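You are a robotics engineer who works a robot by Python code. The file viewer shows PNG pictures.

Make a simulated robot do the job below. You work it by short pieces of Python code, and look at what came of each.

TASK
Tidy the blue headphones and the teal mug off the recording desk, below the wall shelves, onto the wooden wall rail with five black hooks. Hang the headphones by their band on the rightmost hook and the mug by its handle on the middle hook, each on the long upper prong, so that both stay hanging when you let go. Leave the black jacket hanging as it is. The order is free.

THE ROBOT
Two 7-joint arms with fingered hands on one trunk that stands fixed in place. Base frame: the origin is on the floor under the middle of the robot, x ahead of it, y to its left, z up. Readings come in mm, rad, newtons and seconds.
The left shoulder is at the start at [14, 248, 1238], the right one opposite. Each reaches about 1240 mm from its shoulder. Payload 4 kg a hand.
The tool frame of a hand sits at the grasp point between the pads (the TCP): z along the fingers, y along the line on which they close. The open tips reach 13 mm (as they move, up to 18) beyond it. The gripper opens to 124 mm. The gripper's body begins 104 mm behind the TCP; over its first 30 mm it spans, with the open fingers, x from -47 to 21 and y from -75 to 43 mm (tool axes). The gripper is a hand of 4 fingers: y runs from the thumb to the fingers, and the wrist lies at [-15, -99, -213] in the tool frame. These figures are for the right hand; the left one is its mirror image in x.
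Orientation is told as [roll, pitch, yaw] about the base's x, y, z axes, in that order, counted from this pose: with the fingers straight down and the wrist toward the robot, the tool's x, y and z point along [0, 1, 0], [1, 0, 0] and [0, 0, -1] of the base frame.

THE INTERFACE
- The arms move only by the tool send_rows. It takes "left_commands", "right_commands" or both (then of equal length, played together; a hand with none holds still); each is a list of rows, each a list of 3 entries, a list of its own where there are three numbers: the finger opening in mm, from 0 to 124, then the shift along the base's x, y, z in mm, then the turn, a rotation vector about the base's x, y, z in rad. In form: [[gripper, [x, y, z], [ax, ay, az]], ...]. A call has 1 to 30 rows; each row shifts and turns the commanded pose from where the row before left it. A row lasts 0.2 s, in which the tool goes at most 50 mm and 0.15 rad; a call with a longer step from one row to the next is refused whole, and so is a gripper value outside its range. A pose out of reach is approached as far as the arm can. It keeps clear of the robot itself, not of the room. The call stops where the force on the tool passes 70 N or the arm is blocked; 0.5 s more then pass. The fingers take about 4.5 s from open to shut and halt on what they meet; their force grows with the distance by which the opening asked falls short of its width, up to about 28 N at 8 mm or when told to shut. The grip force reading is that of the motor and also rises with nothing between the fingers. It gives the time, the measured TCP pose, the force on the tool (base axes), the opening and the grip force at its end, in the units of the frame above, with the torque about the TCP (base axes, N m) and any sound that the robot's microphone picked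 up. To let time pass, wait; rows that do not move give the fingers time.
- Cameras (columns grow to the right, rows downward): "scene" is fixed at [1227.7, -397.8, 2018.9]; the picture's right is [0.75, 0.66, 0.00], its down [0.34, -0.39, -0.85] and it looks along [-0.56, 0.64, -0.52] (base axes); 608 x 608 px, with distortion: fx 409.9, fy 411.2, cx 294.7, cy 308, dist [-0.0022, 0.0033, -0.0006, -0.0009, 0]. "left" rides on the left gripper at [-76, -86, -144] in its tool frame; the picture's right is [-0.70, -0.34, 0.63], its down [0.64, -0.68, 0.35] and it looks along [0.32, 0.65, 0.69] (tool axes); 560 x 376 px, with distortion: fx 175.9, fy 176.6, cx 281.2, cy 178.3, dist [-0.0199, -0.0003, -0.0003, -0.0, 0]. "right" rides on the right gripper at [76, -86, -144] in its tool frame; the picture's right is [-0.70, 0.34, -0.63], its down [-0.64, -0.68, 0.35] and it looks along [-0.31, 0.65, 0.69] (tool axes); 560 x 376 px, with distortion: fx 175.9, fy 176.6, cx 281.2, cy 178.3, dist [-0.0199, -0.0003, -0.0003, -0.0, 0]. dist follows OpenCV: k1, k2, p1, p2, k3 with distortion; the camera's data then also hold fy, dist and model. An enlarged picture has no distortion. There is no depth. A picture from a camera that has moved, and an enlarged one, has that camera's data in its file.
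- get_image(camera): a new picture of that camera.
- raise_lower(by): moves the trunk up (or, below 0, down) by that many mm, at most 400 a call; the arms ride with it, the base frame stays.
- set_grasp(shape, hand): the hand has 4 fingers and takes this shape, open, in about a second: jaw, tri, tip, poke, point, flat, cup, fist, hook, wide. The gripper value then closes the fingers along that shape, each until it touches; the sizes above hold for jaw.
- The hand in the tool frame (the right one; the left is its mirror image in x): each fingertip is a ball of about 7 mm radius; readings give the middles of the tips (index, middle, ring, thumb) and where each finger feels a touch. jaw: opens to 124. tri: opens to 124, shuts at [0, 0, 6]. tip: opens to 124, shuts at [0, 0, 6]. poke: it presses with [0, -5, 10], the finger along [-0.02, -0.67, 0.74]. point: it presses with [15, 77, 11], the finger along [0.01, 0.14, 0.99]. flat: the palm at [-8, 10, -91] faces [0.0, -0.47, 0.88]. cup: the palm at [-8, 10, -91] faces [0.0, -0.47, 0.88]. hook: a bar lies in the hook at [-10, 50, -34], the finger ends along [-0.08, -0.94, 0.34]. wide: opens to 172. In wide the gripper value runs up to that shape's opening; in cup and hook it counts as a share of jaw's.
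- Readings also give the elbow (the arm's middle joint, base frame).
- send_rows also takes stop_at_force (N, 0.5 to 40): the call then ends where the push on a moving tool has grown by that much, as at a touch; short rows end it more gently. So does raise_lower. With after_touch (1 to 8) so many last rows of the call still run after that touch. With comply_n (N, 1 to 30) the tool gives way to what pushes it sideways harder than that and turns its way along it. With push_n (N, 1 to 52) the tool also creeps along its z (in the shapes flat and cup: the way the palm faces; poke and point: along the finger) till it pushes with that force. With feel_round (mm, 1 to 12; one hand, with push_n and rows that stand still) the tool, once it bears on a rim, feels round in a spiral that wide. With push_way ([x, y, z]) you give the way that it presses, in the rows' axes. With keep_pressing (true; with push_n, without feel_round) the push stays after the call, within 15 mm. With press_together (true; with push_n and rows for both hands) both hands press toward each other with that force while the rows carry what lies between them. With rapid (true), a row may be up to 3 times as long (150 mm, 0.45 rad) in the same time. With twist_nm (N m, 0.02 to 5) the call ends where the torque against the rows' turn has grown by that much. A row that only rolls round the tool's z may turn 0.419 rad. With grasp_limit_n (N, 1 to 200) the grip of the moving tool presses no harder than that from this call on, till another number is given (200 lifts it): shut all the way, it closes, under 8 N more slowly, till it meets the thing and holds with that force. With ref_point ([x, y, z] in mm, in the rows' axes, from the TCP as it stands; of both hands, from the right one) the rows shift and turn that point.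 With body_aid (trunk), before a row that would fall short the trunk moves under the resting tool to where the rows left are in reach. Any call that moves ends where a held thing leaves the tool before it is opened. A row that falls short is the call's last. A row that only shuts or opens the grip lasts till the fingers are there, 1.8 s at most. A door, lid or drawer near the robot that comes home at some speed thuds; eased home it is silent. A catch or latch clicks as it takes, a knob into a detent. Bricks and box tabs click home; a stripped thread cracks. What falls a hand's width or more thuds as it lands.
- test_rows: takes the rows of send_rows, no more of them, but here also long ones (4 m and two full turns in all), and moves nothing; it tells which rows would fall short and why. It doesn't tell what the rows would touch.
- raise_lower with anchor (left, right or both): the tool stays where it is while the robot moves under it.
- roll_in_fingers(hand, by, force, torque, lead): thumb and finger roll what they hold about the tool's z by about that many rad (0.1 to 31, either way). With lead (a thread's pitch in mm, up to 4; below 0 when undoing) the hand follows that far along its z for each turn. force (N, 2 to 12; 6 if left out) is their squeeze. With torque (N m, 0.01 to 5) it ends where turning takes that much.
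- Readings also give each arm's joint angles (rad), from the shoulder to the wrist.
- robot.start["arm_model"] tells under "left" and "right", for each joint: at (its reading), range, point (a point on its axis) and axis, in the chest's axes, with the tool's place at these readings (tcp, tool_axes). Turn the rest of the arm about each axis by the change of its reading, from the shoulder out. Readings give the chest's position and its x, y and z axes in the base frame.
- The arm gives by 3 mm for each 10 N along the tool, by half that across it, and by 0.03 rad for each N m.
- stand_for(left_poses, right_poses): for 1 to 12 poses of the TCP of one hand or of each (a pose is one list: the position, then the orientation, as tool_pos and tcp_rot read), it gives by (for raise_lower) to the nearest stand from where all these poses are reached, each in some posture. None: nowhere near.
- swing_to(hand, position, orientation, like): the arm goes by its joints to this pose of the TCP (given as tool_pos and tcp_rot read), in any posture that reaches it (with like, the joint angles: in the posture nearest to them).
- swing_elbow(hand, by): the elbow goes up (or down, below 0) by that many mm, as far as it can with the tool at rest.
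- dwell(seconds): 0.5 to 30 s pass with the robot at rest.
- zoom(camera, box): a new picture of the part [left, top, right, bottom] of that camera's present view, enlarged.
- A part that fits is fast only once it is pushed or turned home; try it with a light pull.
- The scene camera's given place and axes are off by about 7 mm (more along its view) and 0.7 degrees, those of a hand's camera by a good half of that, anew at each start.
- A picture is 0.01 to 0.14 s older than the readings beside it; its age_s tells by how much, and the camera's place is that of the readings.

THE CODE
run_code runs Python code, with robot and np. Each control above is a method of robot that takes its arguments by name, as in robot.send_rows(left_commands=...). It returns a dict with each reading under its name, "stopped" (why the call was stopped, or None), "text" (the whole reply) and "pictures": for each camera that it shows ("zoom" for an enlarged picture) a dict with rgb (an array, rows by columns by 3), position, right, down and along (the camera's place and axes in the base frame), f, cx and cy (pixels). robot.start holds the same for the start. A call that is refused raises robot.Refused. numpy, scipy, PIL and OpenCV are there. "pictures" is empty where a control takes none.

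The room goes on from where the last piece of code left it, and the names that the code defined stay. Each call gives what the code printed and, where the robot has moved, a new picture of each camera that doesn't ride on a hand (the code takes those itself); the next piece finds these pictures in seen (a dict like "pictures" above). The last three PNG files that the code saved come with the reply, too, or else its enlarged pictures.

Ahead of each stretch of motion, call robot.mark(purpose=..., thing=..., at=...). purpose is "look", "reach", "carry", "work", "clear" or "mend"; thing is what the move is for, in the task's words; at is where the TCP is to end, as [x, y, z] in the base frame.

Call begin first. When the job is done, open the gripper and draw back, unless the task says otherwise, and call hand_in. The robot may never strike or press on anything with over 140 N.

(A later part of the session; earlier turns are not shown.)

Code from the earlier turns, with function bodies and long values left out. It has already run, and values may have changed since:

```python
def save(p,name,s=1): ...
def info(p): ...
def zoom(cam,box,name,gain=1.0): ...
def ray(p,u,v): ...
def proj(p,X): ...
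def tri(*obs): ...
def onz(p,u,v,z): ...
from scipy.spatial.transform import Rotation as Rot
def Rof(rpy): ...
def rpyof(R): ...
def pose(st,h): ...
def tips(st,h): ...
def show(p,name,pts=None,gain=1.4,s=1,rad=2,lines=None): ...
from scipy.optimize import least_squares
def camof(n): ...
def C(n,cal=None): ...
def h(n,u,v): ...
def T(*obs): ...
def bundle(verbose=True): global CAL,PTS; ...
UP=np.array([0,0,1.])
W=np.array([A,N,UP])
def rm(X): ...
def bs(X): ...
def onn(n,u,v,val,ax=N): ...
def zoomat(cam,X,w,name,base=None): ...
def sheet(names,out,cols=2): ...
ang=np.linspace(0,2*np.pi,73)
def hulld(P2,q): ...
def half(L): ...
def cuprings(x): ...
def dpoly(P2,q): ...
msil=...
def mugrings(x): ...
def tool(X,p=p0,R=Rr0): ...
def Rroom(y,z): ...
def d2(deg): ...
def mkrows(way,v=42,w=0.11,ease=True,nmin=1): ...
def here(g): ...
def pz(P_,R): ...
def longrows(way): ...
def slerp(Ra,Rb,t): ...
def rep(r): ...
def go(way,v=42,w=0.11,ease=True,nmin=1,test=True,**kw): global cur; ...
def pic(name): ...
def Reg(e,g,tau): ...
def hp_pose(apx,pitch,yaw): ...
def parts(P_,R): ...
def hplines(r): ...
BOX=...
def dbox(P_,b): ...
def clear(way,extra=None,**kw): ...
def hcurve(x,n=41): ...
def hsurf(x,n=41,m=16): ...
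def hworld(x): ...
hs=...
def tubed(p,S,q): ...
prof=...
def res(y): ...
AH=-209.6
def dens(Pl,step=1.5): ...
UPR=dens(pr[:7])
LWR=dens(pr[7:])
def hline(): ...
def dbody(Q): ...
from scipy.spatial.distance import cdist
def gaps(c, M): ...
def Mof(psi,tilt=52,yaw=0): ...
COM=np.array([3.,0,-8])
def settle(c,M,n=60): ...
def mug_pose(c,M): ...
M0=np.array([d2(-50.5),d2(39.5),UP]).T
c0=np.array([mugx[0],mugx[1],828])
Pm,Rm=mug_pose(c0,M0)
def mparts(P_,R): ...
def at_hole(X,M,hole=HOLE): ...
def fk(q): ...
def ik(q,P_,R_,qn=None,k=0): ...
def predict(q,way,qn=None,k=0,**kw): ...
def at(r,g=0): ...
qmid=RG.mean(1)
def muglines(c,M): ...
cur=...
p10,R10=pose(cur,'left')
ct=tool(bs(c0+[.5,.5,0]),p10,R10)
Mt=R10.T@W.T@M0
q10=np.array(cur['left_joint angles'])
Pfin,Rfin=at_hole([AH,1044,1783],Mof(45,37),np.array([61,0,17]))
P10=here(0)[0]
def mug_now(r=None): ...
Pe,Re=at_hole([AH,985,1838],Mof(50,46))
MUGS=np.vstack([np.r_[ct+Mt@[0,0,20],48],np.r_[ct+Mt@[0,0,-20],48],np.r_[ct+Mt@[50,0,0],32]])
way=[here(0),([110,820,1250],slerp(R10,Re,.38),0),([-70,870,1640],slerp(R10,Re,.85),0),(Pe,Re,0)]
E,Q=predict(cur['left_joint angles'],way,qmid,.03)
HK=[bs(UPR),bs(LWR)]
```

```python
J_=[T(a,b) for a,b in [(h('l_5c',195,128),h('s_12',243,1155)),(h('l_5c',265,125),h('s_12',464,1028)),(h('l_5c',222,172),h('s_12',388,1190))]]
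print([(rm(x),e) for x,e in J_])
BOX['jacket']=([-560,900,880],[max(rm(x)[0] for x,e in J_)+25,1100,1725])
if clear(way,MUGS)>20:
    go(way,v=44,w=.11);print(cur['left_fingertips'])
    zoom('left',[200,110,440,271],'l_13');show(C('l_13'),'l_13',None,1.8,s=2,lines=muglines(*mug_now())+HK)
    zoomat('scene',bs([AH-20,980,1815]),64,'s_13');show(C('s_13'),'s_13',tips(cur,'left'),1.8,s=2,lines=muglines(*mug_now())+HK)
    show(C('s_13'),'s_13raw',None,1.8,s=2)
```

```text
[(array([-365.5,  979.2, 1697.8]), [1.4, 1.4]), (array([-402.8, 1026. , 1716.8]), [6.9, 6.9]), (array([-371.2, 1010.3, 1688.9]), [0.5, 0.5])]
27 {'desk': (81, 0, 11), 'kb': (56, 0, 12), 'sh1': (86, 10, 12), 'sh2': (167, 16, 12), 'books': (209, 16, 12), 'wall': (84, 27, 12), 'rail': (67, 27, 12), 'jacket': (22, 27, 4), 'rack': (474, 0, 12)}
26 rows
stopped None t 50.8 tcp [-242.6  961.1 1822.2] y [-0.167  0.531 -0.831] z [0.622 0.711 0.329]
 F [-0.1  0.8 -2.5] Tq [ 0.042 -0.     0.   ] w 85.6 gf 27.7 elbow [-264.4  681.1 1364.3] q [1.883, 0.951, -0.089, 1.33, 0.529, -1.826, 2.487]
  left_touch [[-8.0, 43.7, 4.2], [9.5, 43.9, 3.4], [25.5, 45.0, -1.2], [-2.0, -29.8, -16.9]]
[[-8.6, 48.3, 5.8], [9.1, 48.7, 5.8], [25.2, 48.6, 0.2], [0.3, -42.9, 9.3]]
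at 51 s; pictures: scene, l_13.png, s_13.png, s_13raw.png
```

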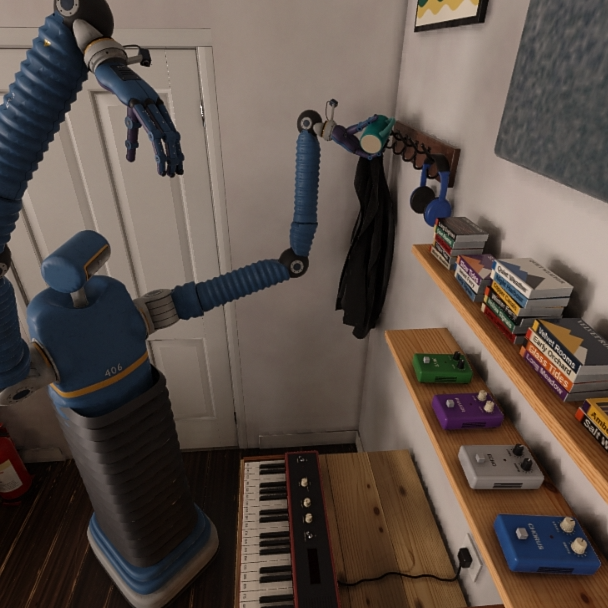

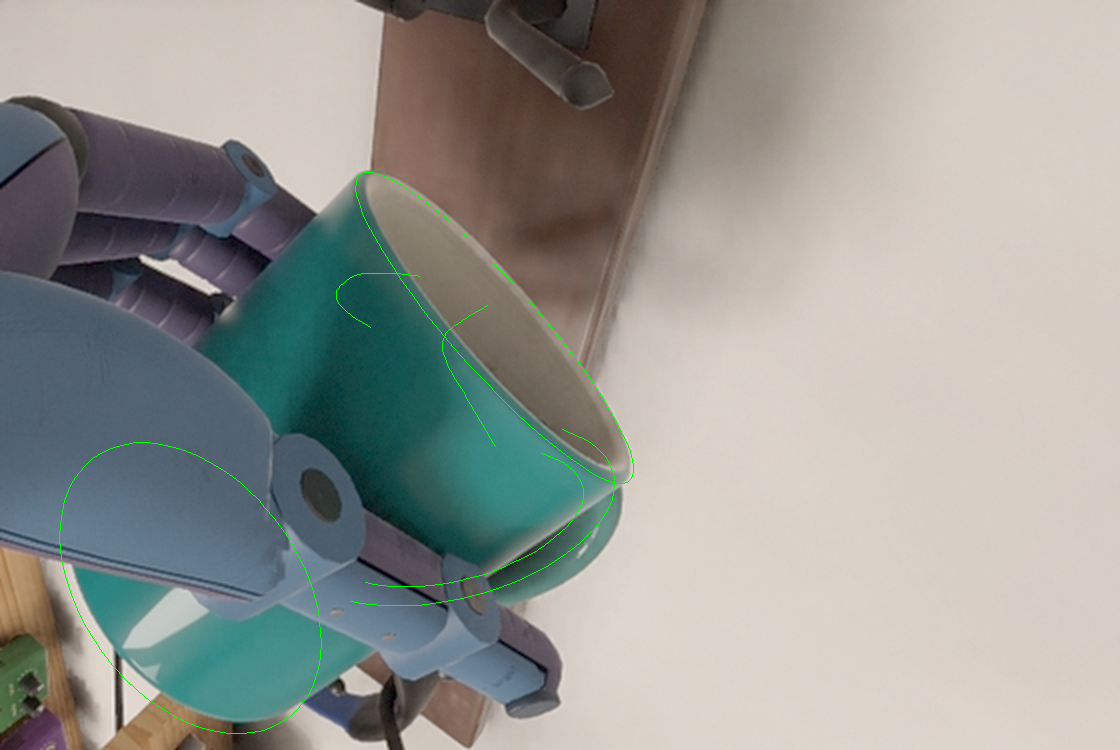

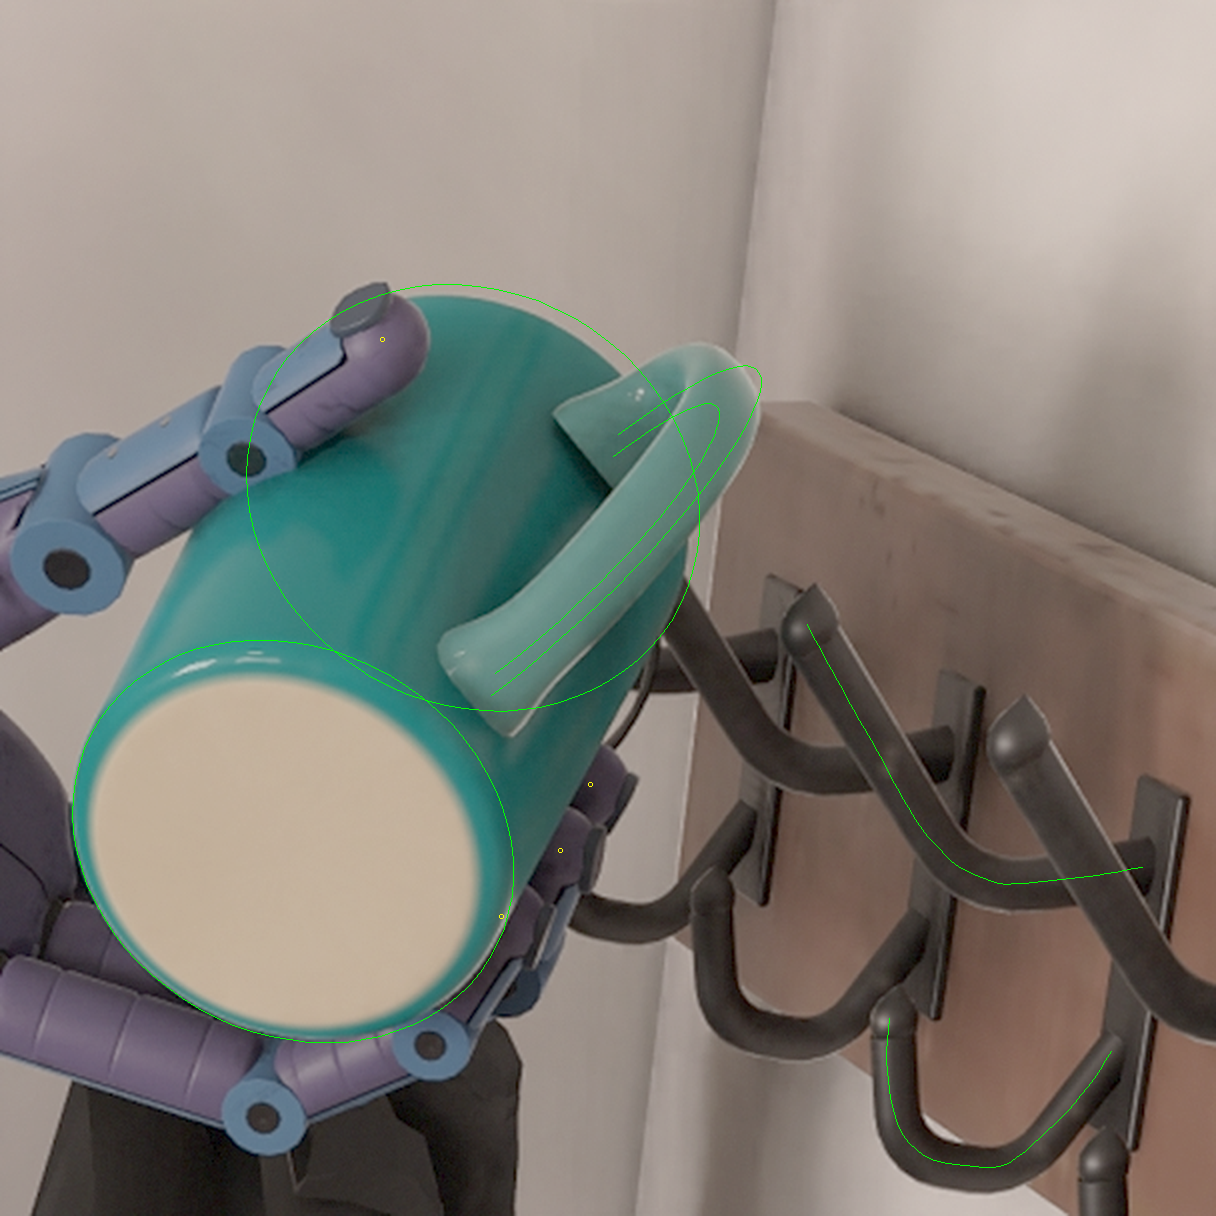

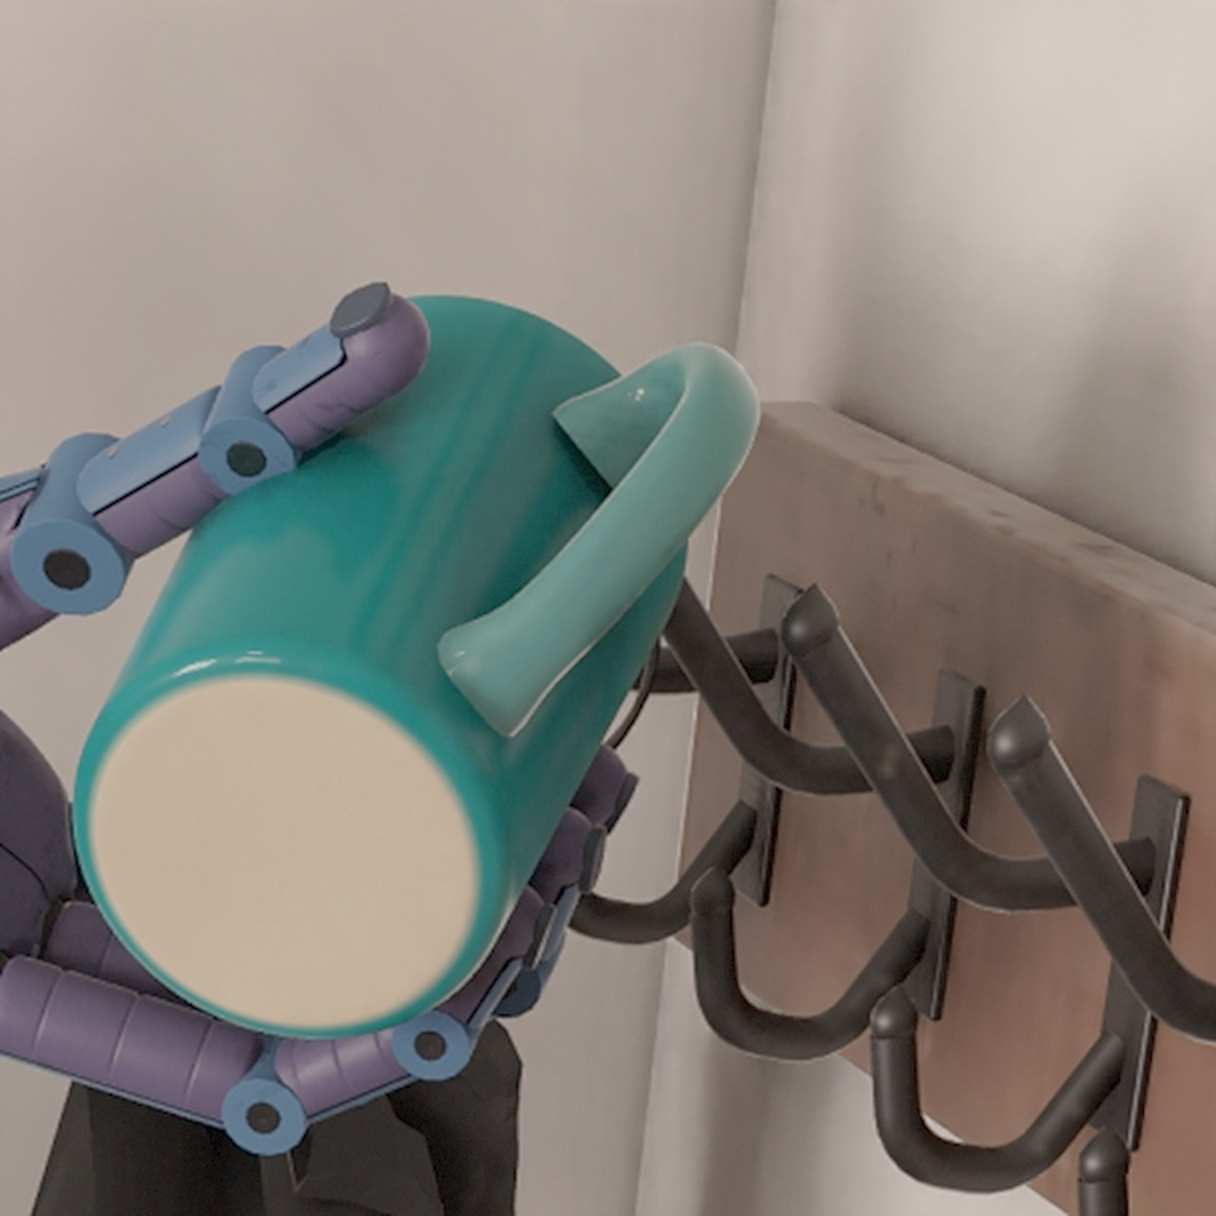

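```python
st13=cur;p13,R13=pose(cur,'left')
print('hook2 tip',(proj(C('l_13'),bs(UPR[-1]+[-110.3,0,0]))+.5)*2-.5,rm(T(h('l_13',585,86),h('s_12',573,488))[0]),T(h('l_13',585,86),h('s_12',573,488))[1])
print('thumb IP',tool(T(h('l_13',473,592),h('s_13',246,457))[0],p13,R13))
bsil={'s_13':half([(450,295),(530,312),(600,358),(688,550),(665,630),(630,695),(555,830),(330,1038),(200,1003),(110,920),(74,810),(100,705),(150,615)]),
'l_13':half([(200,350),(280,255),(368,171),(440,210),(530,297),(605,400),(630,470),(560,520),(360,658),(240,722),(160,697),(95,620)])}
hsil={'s_13':half([(600,388),(650,362),(700,342),(740,363),(760,415),(743,465),(690,535),(620,615),(565,670),(520,592),(560,548),(612,490),(660,433),(683,395)]),
'l_13':half([(622,500),(615,530),(585,565),(545,592)])}
cN,MN=mug_now()
def body(x):
    return np.vstack([np.c_[r*np.cos(ang),r*np.sin(ang),0*ang+z] for r,z in [(x[0]-1.5,47.5),(x[0],45.5),(x[1],-40),(x[1]-1.5,-44.5),(x[1]-4.5,-47.5)]])
def res(x):
    c=cN+x[:3];M=Rot.from_rotvec(x[3:6]/50).as_matrix()@MN
    hh=np.r_[x[6:14]];S=hsurf(hh,25,12)-[0,0,828];B=body(x[14:16])
    out=[hulld(proj(C(n),bs(c+B@M.T)),q)/(2.8 if n[0]=='s' else 2.3) for n,q in bsil.items()]
    out+=[tubed(C(n),bs(c+S@M.T),q)/2.5 for n,q in hsil.items()]
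    Md=np.array([d2(x[6]),d2(x[6]+90),UP]).T;cd=c0+x[16:19]
    out+=[hulld(proj(C(n),bs(cd+B@Md.T)),q)/2.6 for n,q in msil.items()]
    out+=[tubed(C(n),bs(cd+S@Md.T),q)/2.6 for n,q in hs.items()]
    # roots of the handle
    out+=[(proj(C('s_13'),bs(c+M@[38,0,x[7]-828-x[8]-4]))[0]-half([(472,700)])[0])/6,(proj(C('s_mug'),bs(cd+Md@[39.5,0,x[7]-828+x[8]+4]))[0]-half([(440,580)])[0])/6]
    out+=[x[:6]/8,x[16:19]/3,[(x[10]-2.2)/.6,(x[12]-4)/1]]
    return np.concatenate(out)
sol=least_squares(res,np.r_[np.zeros(6),-50.5,828,30,33,2.2,6.5,4,4,40,38,0,0,0],max_nfev=30);x=sol.x;print(x,sol.fun.std())
hx=x[6:14];HL=hline()
cF=cN+x[:3];MF=Rot.from_rotvec(x[3:6]/50).as_matrix()@MN
ct=(bs(cF)-p13)@R13;Mt=R13.T@W.T@MF
r_,z_=hcurve(hx,50);G=np.array([(a,b) for a in np.arange(42,70,.5) for b in np.arange(-25,25,.5)])
dd=np.minimum(cdist(G,np.c_[r_,z_-828]).min(1)-hx[6],G[:,0]-39.1-G[:,1]/47.5);i=dd.argmax();print('hole',G[i],dd[i]);HOLE=np.array([G[i,0],0,G[i,1]])
print(np.c_[r_,z_-828][::4].T);print('hole now',cF+MF@HOLE,MF)
S=hsurf(hx)-[0,0,828]
show(C('s_13'),'s_13',bs([cF+MF@HOLE]),1.8,s=2,lines=[bs(cF+S[:,j]@MF.T) for j in (0,4,8,12)]+muglines(cF,MF)[:2])
Md=np.array([d2(x[6]),d2(x[6]+90),UP]).T;cd=c0+x[16:19]
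show(C('s_mug'),'s_mug',None,1.8,s=1,lines=[bs(cd+S[:,j]@Md.T) for j in (0,4,8,12)])
```

```text
hook2 tip [[582.035  71.1  ]] [-316.9 1015.5 1820.4] [0.5, 0.5]
thumb IP [ -6.7 -33.  -20.1]
[ -1.117  -0.764  -0.759   1.513  -0.728  -0.62  -51.102 826.856  32.36   33.571   2.02    7.264   2.962  10.991  40.107  38.787   0.007   0.033  -0.315] 0.7237741034182421
hole [54. 10.] 14.614907706446125
[[ 38.     46.525  54.518  61.433  66.789  70.227  71.555  70.76   67.839  62.935  56.368  48.595  40.151]
 [-33.505 -29.691 -24.008 -16.796  -8.541   0.187   8.804  16.789  23.63   28.848  32.07   33.084  31.858]]
hole now [-218.028  986.202 1841.564] [[ 0.644  0.023 -0.764]
 [ 0.524  0.715  0.463]
 [ 0.557 -0.699  0.449]]
at 51 s; pictures: s_13.png, s_mug.png
```

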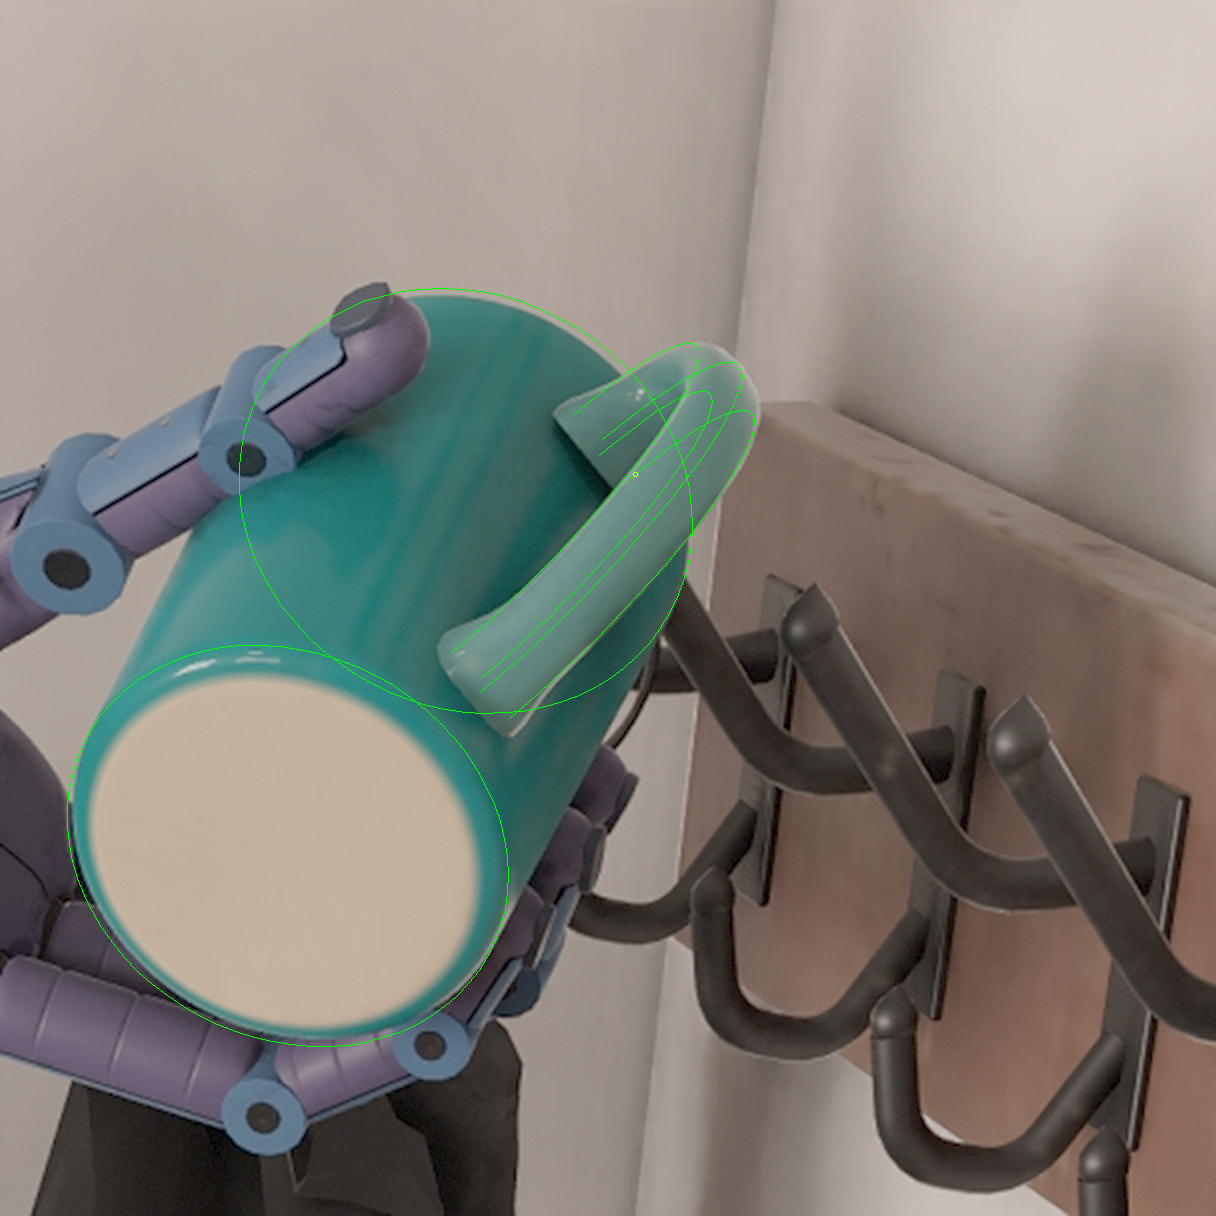

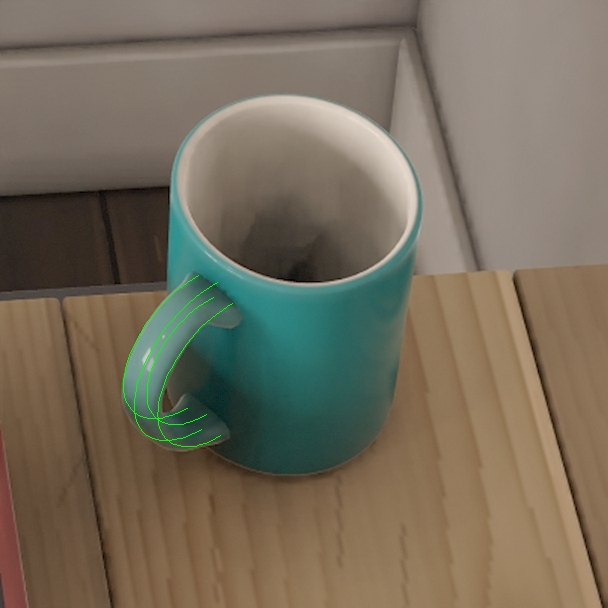

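```python
AH=-208.0;pr=prof+[AH-11.2,0,-.3];UPR=dens(pr[:7]);LWR=dens(pr[7:]);HK=[bs(UPR),bs(LWR)]
M=Mof(52,44);c=np.array([AH,1033,1796])-M@HOLE
for k in range(4):
    c,M=settle(c,M,12);U=(UPR-c)@M;i=abs(U[:,1]).argmin()
    print('c',c,'h',M[:,0],'t',M[:,1],'m',M[:,2],gaps(c,M).round(1),UPR[i],U[i],(c+M@COM)[2].round(2))
    if k==0: cS,MS=c.copy(),M.copy()
def chain(Pl,r): 
    D=dens(np.array(Pl,float),4);return np.c_[D,np.full(len(D),r)]
def handpts(o=0):
    return dict(thumb=chain([[0,-23,-115],[0,-27-o*.7,-58],[0,-35-o,-19],[0,-44-o,8]],10),index=chain([[-10,36,-96],[-9,60+o*.3,-46],[-8,57+o*.7,-14],[-8,48+o,6]],10),
     middle=chain([[12,40,-96],[10,72+o*.3,-48],[9,63+o*.7,-14],[9,49+o,6]],10),ring=chain([[36,34,-100],[30,64+o*.3,-55],[27,60+o*.7,-20],[26,49+o,0]],10),palm=np.array([[12,-15,-125,35],[12,20,-100,33],[-76,-90,-150,25]]))
ALLH=np.vstack([np.vstack([UPR,LWR])+[k*110.3,0,0] for k in (-2,-1,0,1)])
def handgaps(P_,R,o=0):
    out={}
    for k,S_ in handpts(o).items():
        Q=P_+S_[:,:3]@(W@R).T
        out[k]=[int((cdist(Q,ALLH).min(1)-S_[:,3]).min()),int((dbox(Q,BOX['rail'])-S_[:,3]).min()),int((dbox(Q,BOX['jacket'])-S_[:,3]).min())]
    return out
way=[here(0),at_hole([AH,1002,1837],Mof(51,46),HOLE)+(0,),at_hole([AH,1015.4,1820],Mof(51,46),HOLE)+(0,),at_hole([AH,1029,1801],Mof(51,44),HOLE)+(0,),mug_pose(cS+[0,-1,5],MS)+(0,),mug_pose(cS,MS)+(0,)]
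rows,Pk,Rk=mkrows(way,v=8,w=.04)
for p,R in zip(Pk,Rk.as_matrix()):
    c,M=(p+R@ct)@W.T,W@R@Mt;print((c+M@HOLE).round(),gaps(c,M).round(1),handgaps(p@W.T,R))
print(handgaps(p@W.T,R,15))
print(robot.test_rows(left_commands=rows)['text'])
```

```text
c [-232.309 1002.62  1741.408] h [0.635 0.538 0.554] t [-0.047  0.743 -0.667] m [-0.771  0.398  0.497] [17.1  0.2 -0.   0.9 20.4 21.8 23.6] [-208.    1042.694 1784.63 ] [60.952 -0.191 18.705] 1739.09
c [-233.911 1005.297 1739.188] h [0.621 0.518 0.588] t [-0.067  0.783 -0.619] m [-0.781  0.345  0.52 ] [18.5 -0.   0.  -0.  18.1 20.8 23.4] [-208.    1042.694 1784.63 ] [62.198 -0.591 16.309] 1736.79
c [-234.851 1005.915 1739.218] h [0.632 0.513 0.581] t [-0.082  0.79  -0.608] m [-0.771  0.336  0.541] [18.5 -0.   0.   0.  17.4 20.5 23.4] [-208.    1042.694 1784.63 ] [62.219 -0.737 16.253] 1736.63
c [-235.363 1006.262 1739.25 ] h [0.639 0.51  0.577] t [-0.091  0.794 -0.601] m [-0.764  0.332  0.553] [18.5 -0.  -0.   0.  17.1 20.3 23.3] [-208.    1043.896 1783.615] [62.233  0.727 16.119] 1736.55
[-218.  986. 1842.] [29.8 31.2 26.3 61.1 86.9 69.3 72.3] {'thumb': [75, 133, 80], 'index': [47, 76, 36], 'middle': [46, 83, 38], 'ring': [56, 95, 51], 'palm': [99, 152, 26]}
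[-216.  988. 1841.] [27.3 30.  25.2 59.1 85.7 67.6 70.3] {'thumb': [73, 131, 80], 'index': [45, 74, 38], 'middle': [44, 82, 40], 'ring': [54, 94, 53], 'palm': [98, 151, 28]}
[-213.  992. 1841.] [22.6 27.7 23.1 55.  83.1 64.3 66.2] {'thumb': [69, 127, 82], 'index': [41, 71, 40], 'middle': [41, 78, 43], 'ring': [51, 91, 57], 'palm': [97, 149, 31]}
[-209.  999. 1838.] [15.8 24.5 20.4 48.3 78.5 58.8 59.7] {'thumb': [62, 121, 82], 'index': [36, 66, 42], 'middle': [36, 73, 47], 'ring': [45, 85, 61], 'palm': [94, 144, 34]}
[-208. 1005. 1835.] [11.2 20.  16.7 40.9 71.7 52.5 53.2] {'thumb': [54, 113, 78], 'index': [34, 60, 41], 'middle': [33, 67, 47], 'ring': [38, 79, 62], 'palm': [91, 138, 33]}
[-208. 1010. 1829.] [ 9.9 14.7 12.3 34.2 64.7 47.9 48.6] {'thumb': [47, 107, 73], 'index': [34, 55, 37], 'middle': [28, 62, 45], 'ring': [33, 74, 61], 'palm': [90, 133, 30]}
[-208. 1014. 1822.] [10.  10.5  9.7 28.  58.  43.8 44.5] {'thumb': [41, 102, 67], 'index': [31, 51, 33], 'middle': [24, 58, 43], 'ring': [30, 70, 60], 'palm': [90, 129, 27]}
[-208. 1018. 1816.] [ 9.8  9.1  9.7 21.7 51.2 39.2 40. ] {'thumb': [34, 96, 61], 'index': [28, 46, 30], 'middle': [20, 53, 43], 'ring': [26, 66, 60], 'palm': [86, 125, 24]}
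[-208. 1023. 1811.] [ 9.5  9.4 10.  15.4 44.7 34.4 35.5] {'thumb': [28, 91, 56], 'index': [26, 41, 28], 'middle': [17, 48, 43], 'ring': [22, 60, 60], 'palm': [82, 119, 22]}
[-208. 1027. 1805.] [ 9.6  9.3  9.9  9.7 38.5 29.9 31.6] {'thumb': [23, 87, 50], 'index': [25, 36, 26], 'middle': [15, 43, 43], 'ring': [19, 55, 60], 'palm': [78, 114, 18]}
[-208. 1030. 1798.] [10.6  8.   8.7  5.7 32.9 26.7 28.7] {'thumb': [20, 84, 45], 'index': [25, 33, 26], 'middle': [15, 40, 42], 'ring': [19, 51, 60], 'palm': [76, 110, 14]}
[-207. 1032. 1791.] [12.   6.3  7.1  3.  28.2 24.8 26.8] {'thumb': [19, 82, 43], 'index': [25, 30, 27], 'middle': [15, 37, 43], 'ring': [20, 48, 60], 'palm': [76, 108, 13]}
[-206. 1034. 1784.] [14.   3.8  4.4  1.3 24.3 23.3 25.2] {'thumb': [21, 81, 41], 'index': [25, 28, 27], 'middle': [17, 34, 43], 'ring': [24, 46, 61], 'palm': [77, 106, 14]}
[-206. 1035. 1779.] [16.   1.6  1.6  0.9 21.7 22.3 24.1] {'thumb': [23, 80, 40], 'index': [26, 27, 28], 'middle': [20, 33, 44], 'ring': [27, 45, 61], 'palm': [77, 106, 14]}
[-206. 1036. 1776.] [17.1  0.2 -0.   0.9 20.4 21.8 23.6] {'thumb': [24, 79, 39], 'index': [26, 26, 28], 'middle': [21, 33, 44], 'ring': [28, 46, 61], 'palm': [78, 106, 14]}
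{'thumb': [25, 87, 39], 'index': [34, 19, 28], 'middle': [30, 28, 44], 'ring': [36, 42, 61], 'palm': [78, 106, 14]}
every row is in reach
left fingertips at the last pose, as now bent (base frame): [[564.0, 912.0, 1725.0], [568.0, 898.0, 1717.0], [568.0, 885.0, 1706.0], [549.0, 854.0, 1795.0]]
at 51 s; pictures: scene
```

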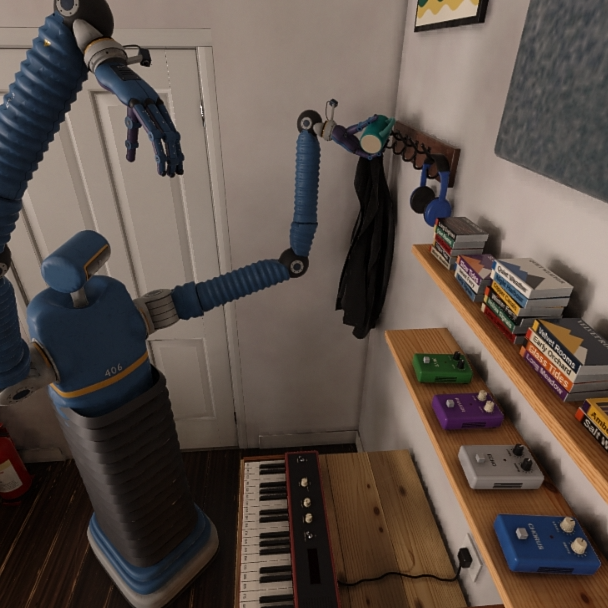

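```python
cS,MS=settle(cS,MS,12)
robot.mark(purpose='carry',thing='teal mug',at=bs(mug_pose(cS,MS)[0]).tolist())
way=[here(0),at_hole([AH,1002,1837],Mof(51,46),HOLE)+(0,),at_hole([AH,1015.4,1820],Mof(51,46),HOLE)+(0,),at_hole([AH,1026.5,1804.5],Mof(51,44),HOLE)+(0,)]
go(way,v=6,w=.04,stop_at_force=4)
c,M=mug_now();print(c+M@HOLE,gaps(c,M))
zoom('left',[200,110,440,271],'l_14');show(C('l_14'),'l_14',None,1.8,s=2,lines=muglines(c,M)+HK)
zoomat('scene',bs([AH-10,1010,1780]),64,'s_14');show(C('s_14'),'s_14',None,1.8,s=2,lines=muglines(c,M))
```

```text
13 rows
stopped None t 53.9 tcp [-231.7 1000.5 1786.8] y [-0.185  0.529 -0.828] z [0.6   0.728 0.332]
 F [ 0.7  0.1 -3.2] Tq [0.05  0.064 0.03 ] w 85.1 gf 28.2 elbow [-266.1  687.8 1328. ] q [1.778, 0.972, -0.063, 1.337, 0.534, -1.744, 2.506]
  left_touch [[-8.0, 44.3, 4.1], [8.6, 43.9, 3.9], [24.7, 44.1, -2.0], [-0.7, -29.2, -16.7]]
[-207.93  1026.242 1806.264] [ 9.424  9.436 10.064 10.443 39.476 30.677 32.446]
at 54 s; pictures: scene, l_14.png, s_14.png
```

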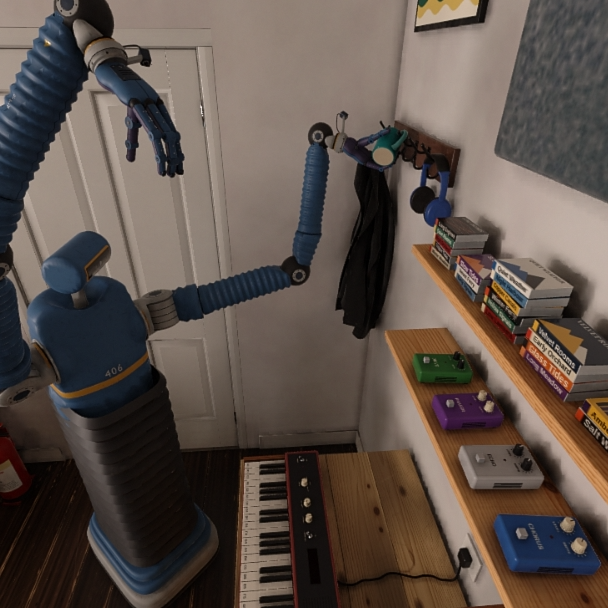

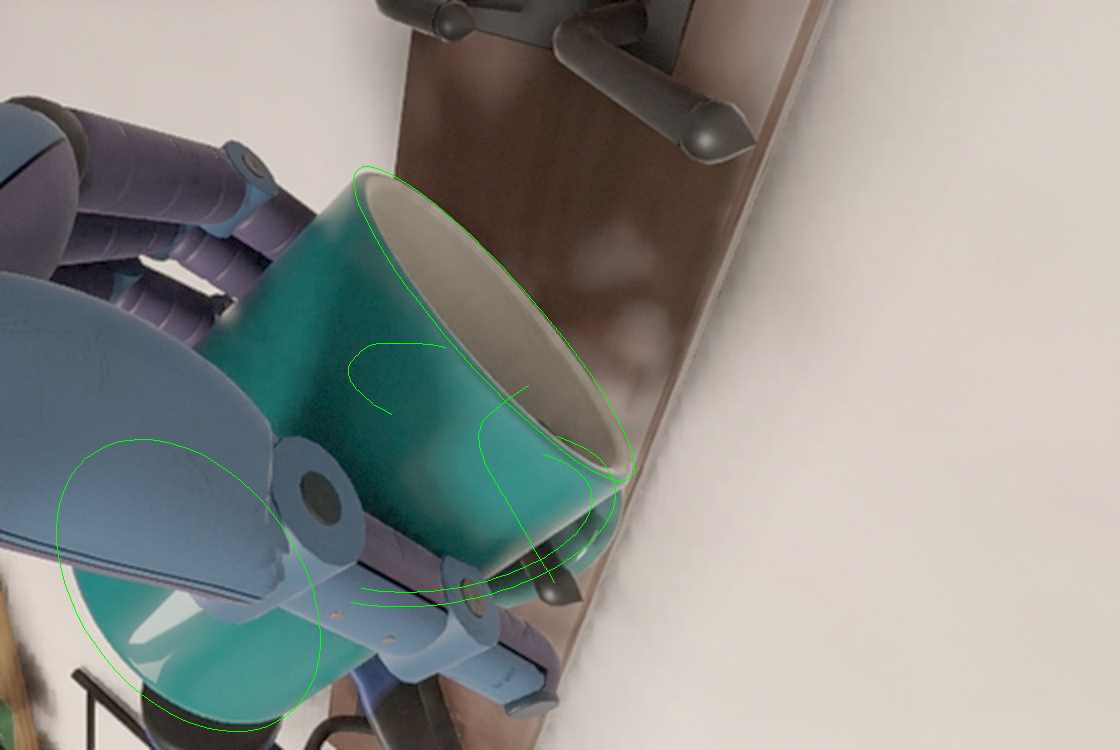

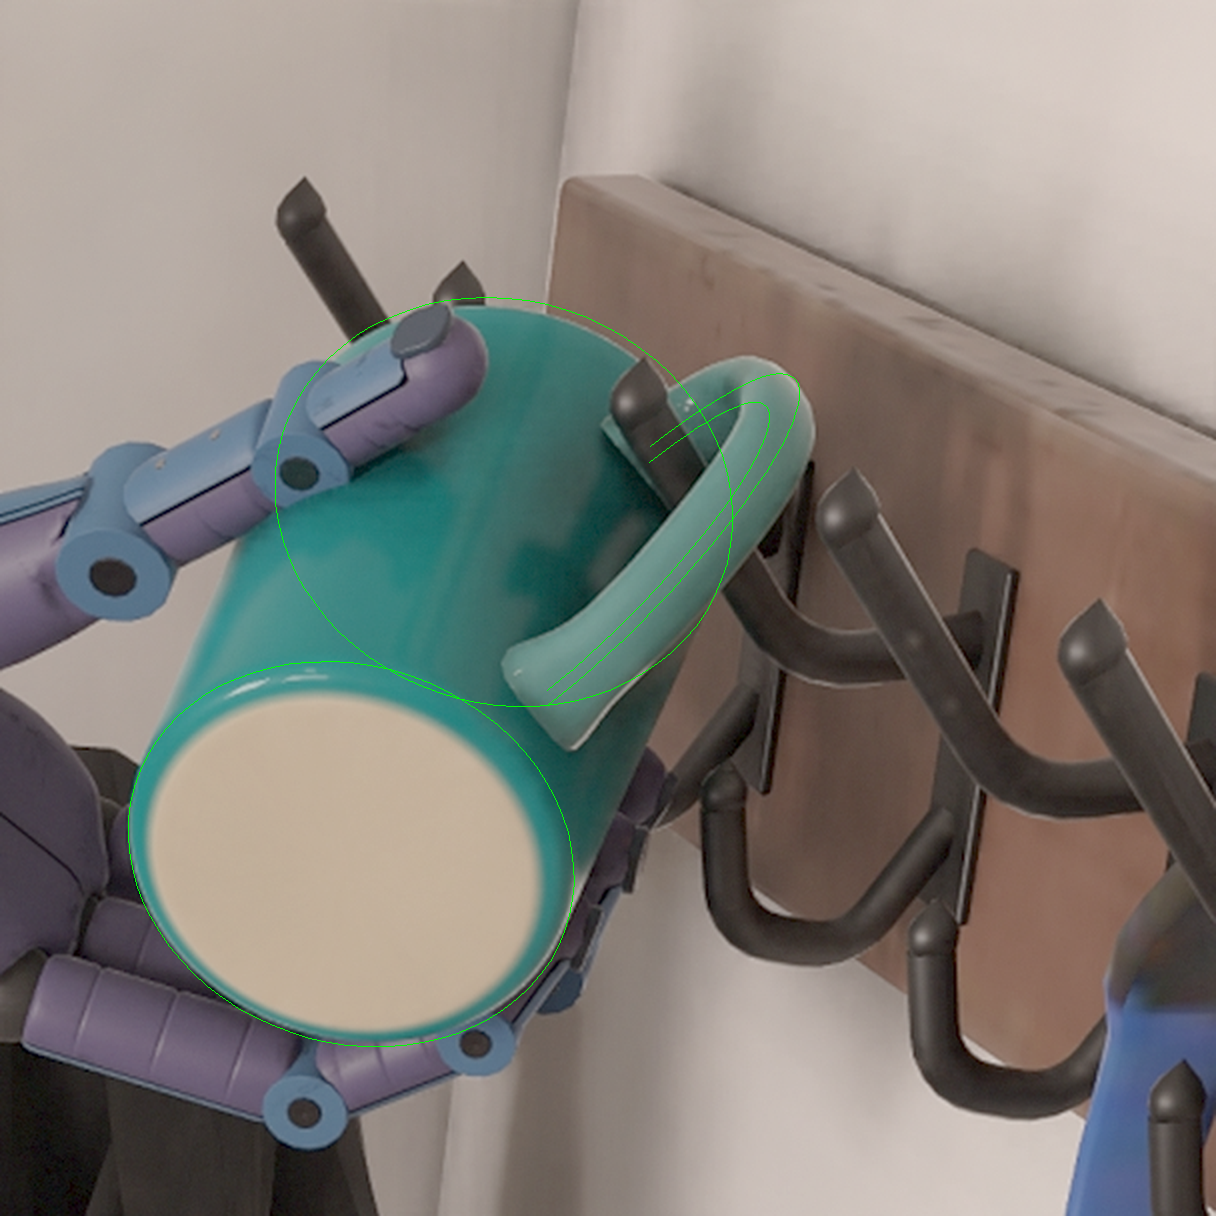

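```python
way=[here(0),mug_pose(cS+[-.5,-5,17],MS)+(0,),mug_pose(cS+[-.5,-1.5,2],MS)+(0,),mug_pose(cS+[-.5,-1,-5],MS)+(0,)]
rows,Pk,Rk=mkrows(way,v=2.6,w=.02)
print(np.array([gaps((p+R@ct)@W.T,W@R@Mt)[:4] for p,R in zip(Pk,Rk.as_matrix())]).round(1).T)
go(way,v=2.6,w=.02,stop_at_force=2.5)
c,M=mug_now();print(c,cS,gaps(c,M))
zoom('left',[200,110,440,271],'l_15');show(C('l_15'),'l_15',None,1.8,s=2)
zoomat('scene',bs([AH-10,1015,1760]),64,'s_15');show(C('s_15'),'s_15',None,1.8,s=2,lines=muglines(c,M)[:2])
```

```text
[[ 9.4  9.5  9.6  9.8 10.1 10.4 10.8 11.4 12.1 12.9 13.7 14.7 15.7 16.8 18.  19.4 20.8 21.7 22.2]
 [ 9.4  9.4  9.2  8.8  8.5  8.   7.4  6.8  6.   5.3  4.5  3.7  2.8  1.7  0.5 -0.9 -2.6 -3.8 -4.4]
 [10.1 10.   9.8  9.5  9.2  8.8  8.3  7.7  7.   6.3  5.6  4.7  3.6  2.4  0.9 -0.8 -2.6 -4.  -4.8]
 [10.4 10.   9.1  7.8  6.5  5.3  4.1  3.1  2.3  1.8  1.4  1.1  0.9  0.9  1.   1.3  1.7  2.1  2.3]]
18 rows
stopped stopped in row 14 (left hand): the force on the tool changed by as much as was asked; the commanded pose now lies on the row's line, as far along as the tool got t 57.1 tcp [-231.7 1008.5 1762.2] y [-0.244  0.598 -0.764] z [0.575 0.723 0.383]
 F [-0.2  0.5 -2.3] Tq [0.035 0.007 0.02 ] w 84.7 gf 28.3 elbow [-284.3  689.  1282.7] q [1.625, 1.018, -0.009, 1.431, 0.541, -1.628, 2.503]
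  left_touch [[-7.4, 44.5, 3.8], [9.3, 43.1, 4.3], [25.1, 44.0, -1.4], [-1.8, -28.8, -17.9]]
[-234.305 1002.055 1746.341] [-233.911 1005.297 1739.188] [16.367  1.881  2.78   1.589 21.56  23.983 26.749]
at 57 s; pictures: scene, l_15.png, s_15.png
```

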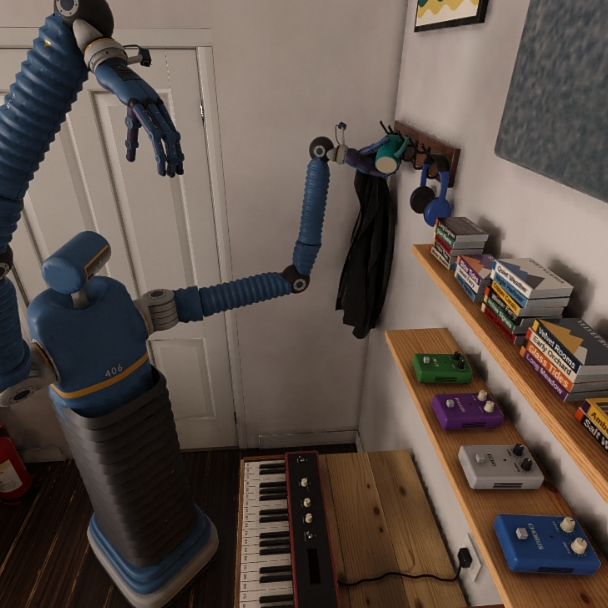

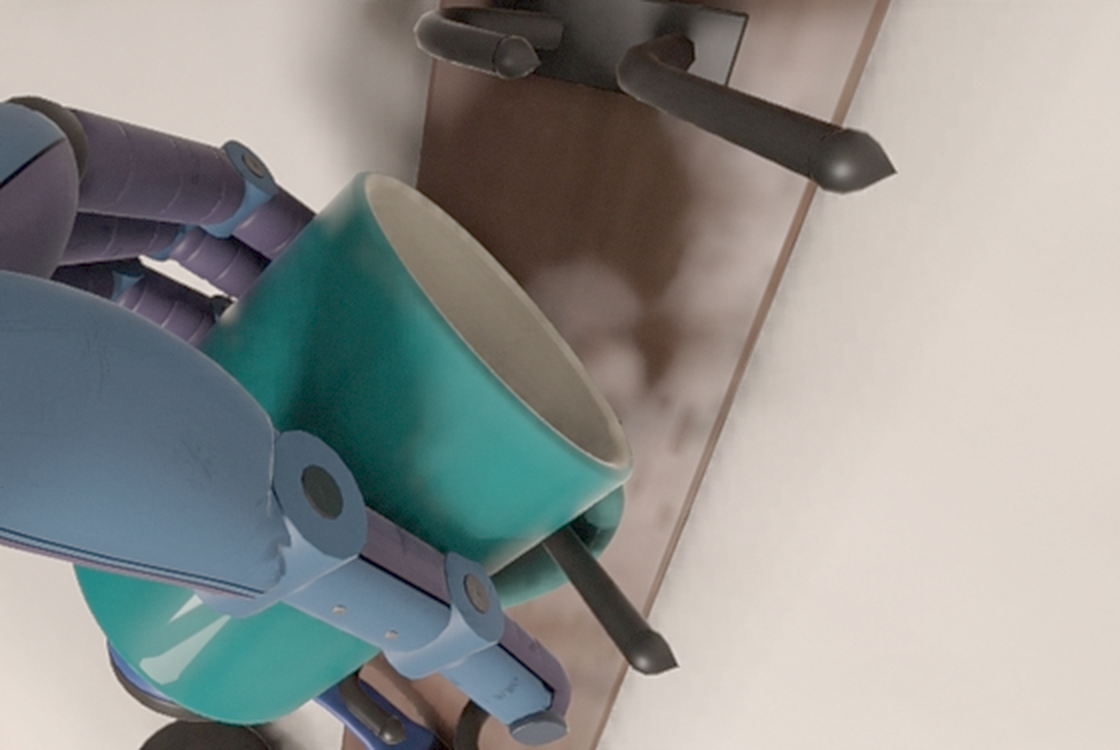

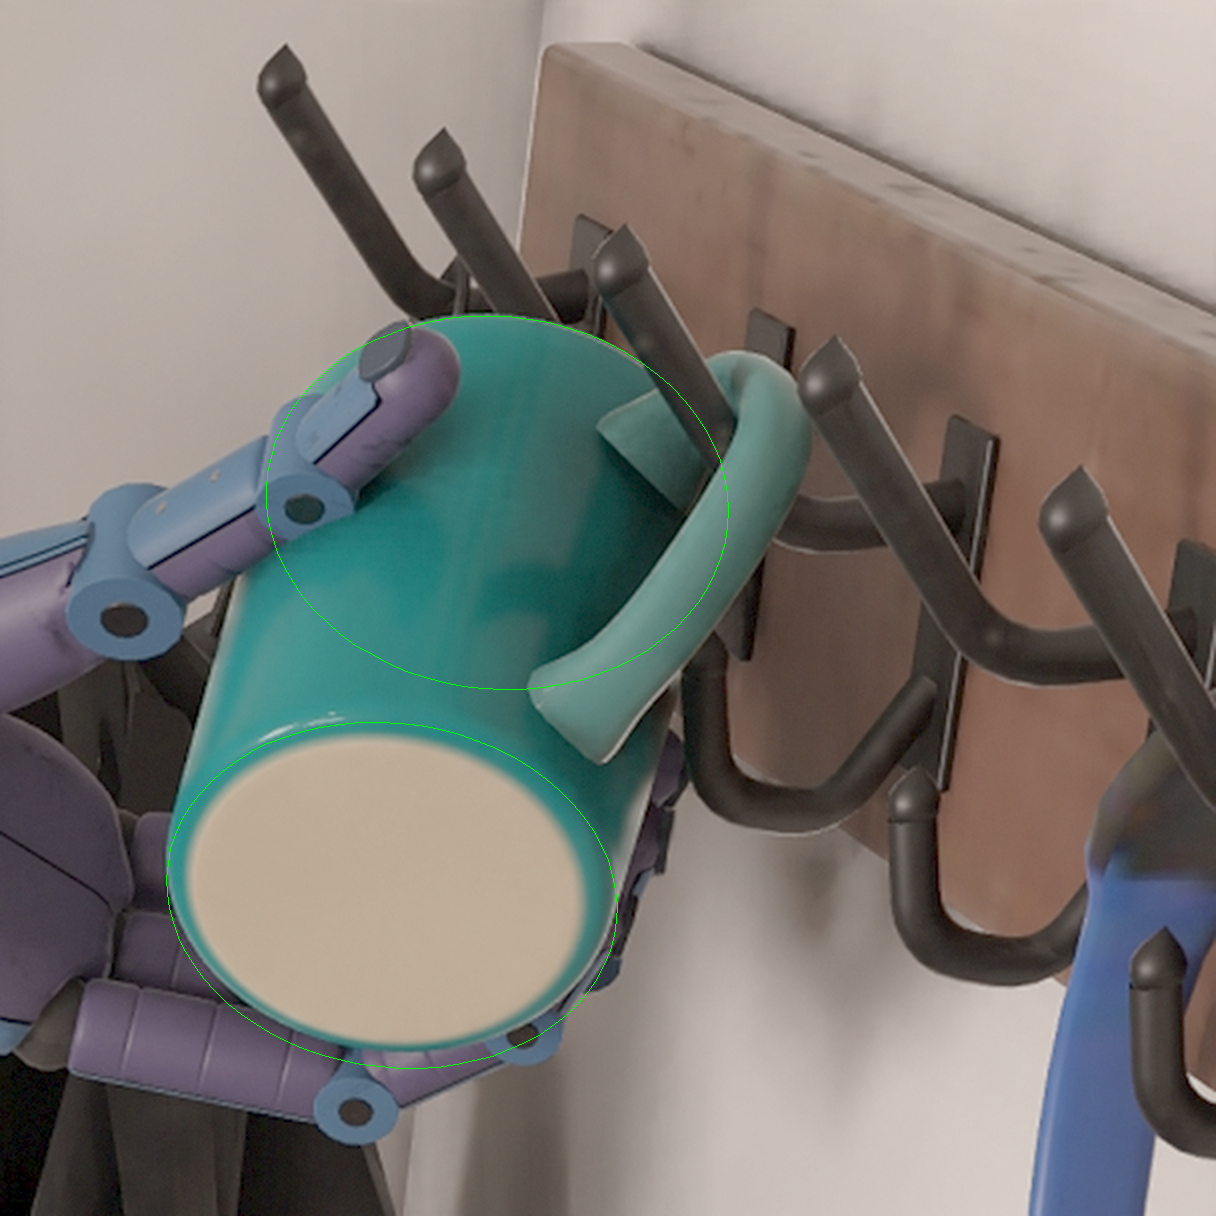

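```python
P15,R15,_=here(0)
Pend=P15+[50,-200,-90]
robot.mark(purpose='clear',thing='teal mug',at=bs(Pend).tolist())
cur=robot.send_rows(left_commands=[[0,bs([0,.5,-2]).tolist(),[0,0,0]],[124,[0,0,0],[0,0,0]]]);rep(cur)
zoom('left',[200,110,440,271],'l_16');show(C('l_16'),'l_16',None,1.8,s=2)
zoomat('scene',bs([AH-10,1005,1750]),80,'s_16');show(C('s_16'),'s_16',None,1.8,s=2,lines=muglines(cS,MS)[:2])
```

```text
stopped None t 59.4 tcp [-232.6 1009.9 1761.8] y [-0.244  0.598 -0.764] z [0.575 0.723 0.383]
 F [ 0.2  0.4 -0.1] Tq [-0.028 -0.014 -0.01 ] w 116.7 gf 0.0 elbow [-286.3  691.2 1281.6] q [1.618, 1.019, -0.003, 1.433, 0.541, -1.625, 2.505]
at 60 s; pictures: scene, l_16.png, s_16.png
```

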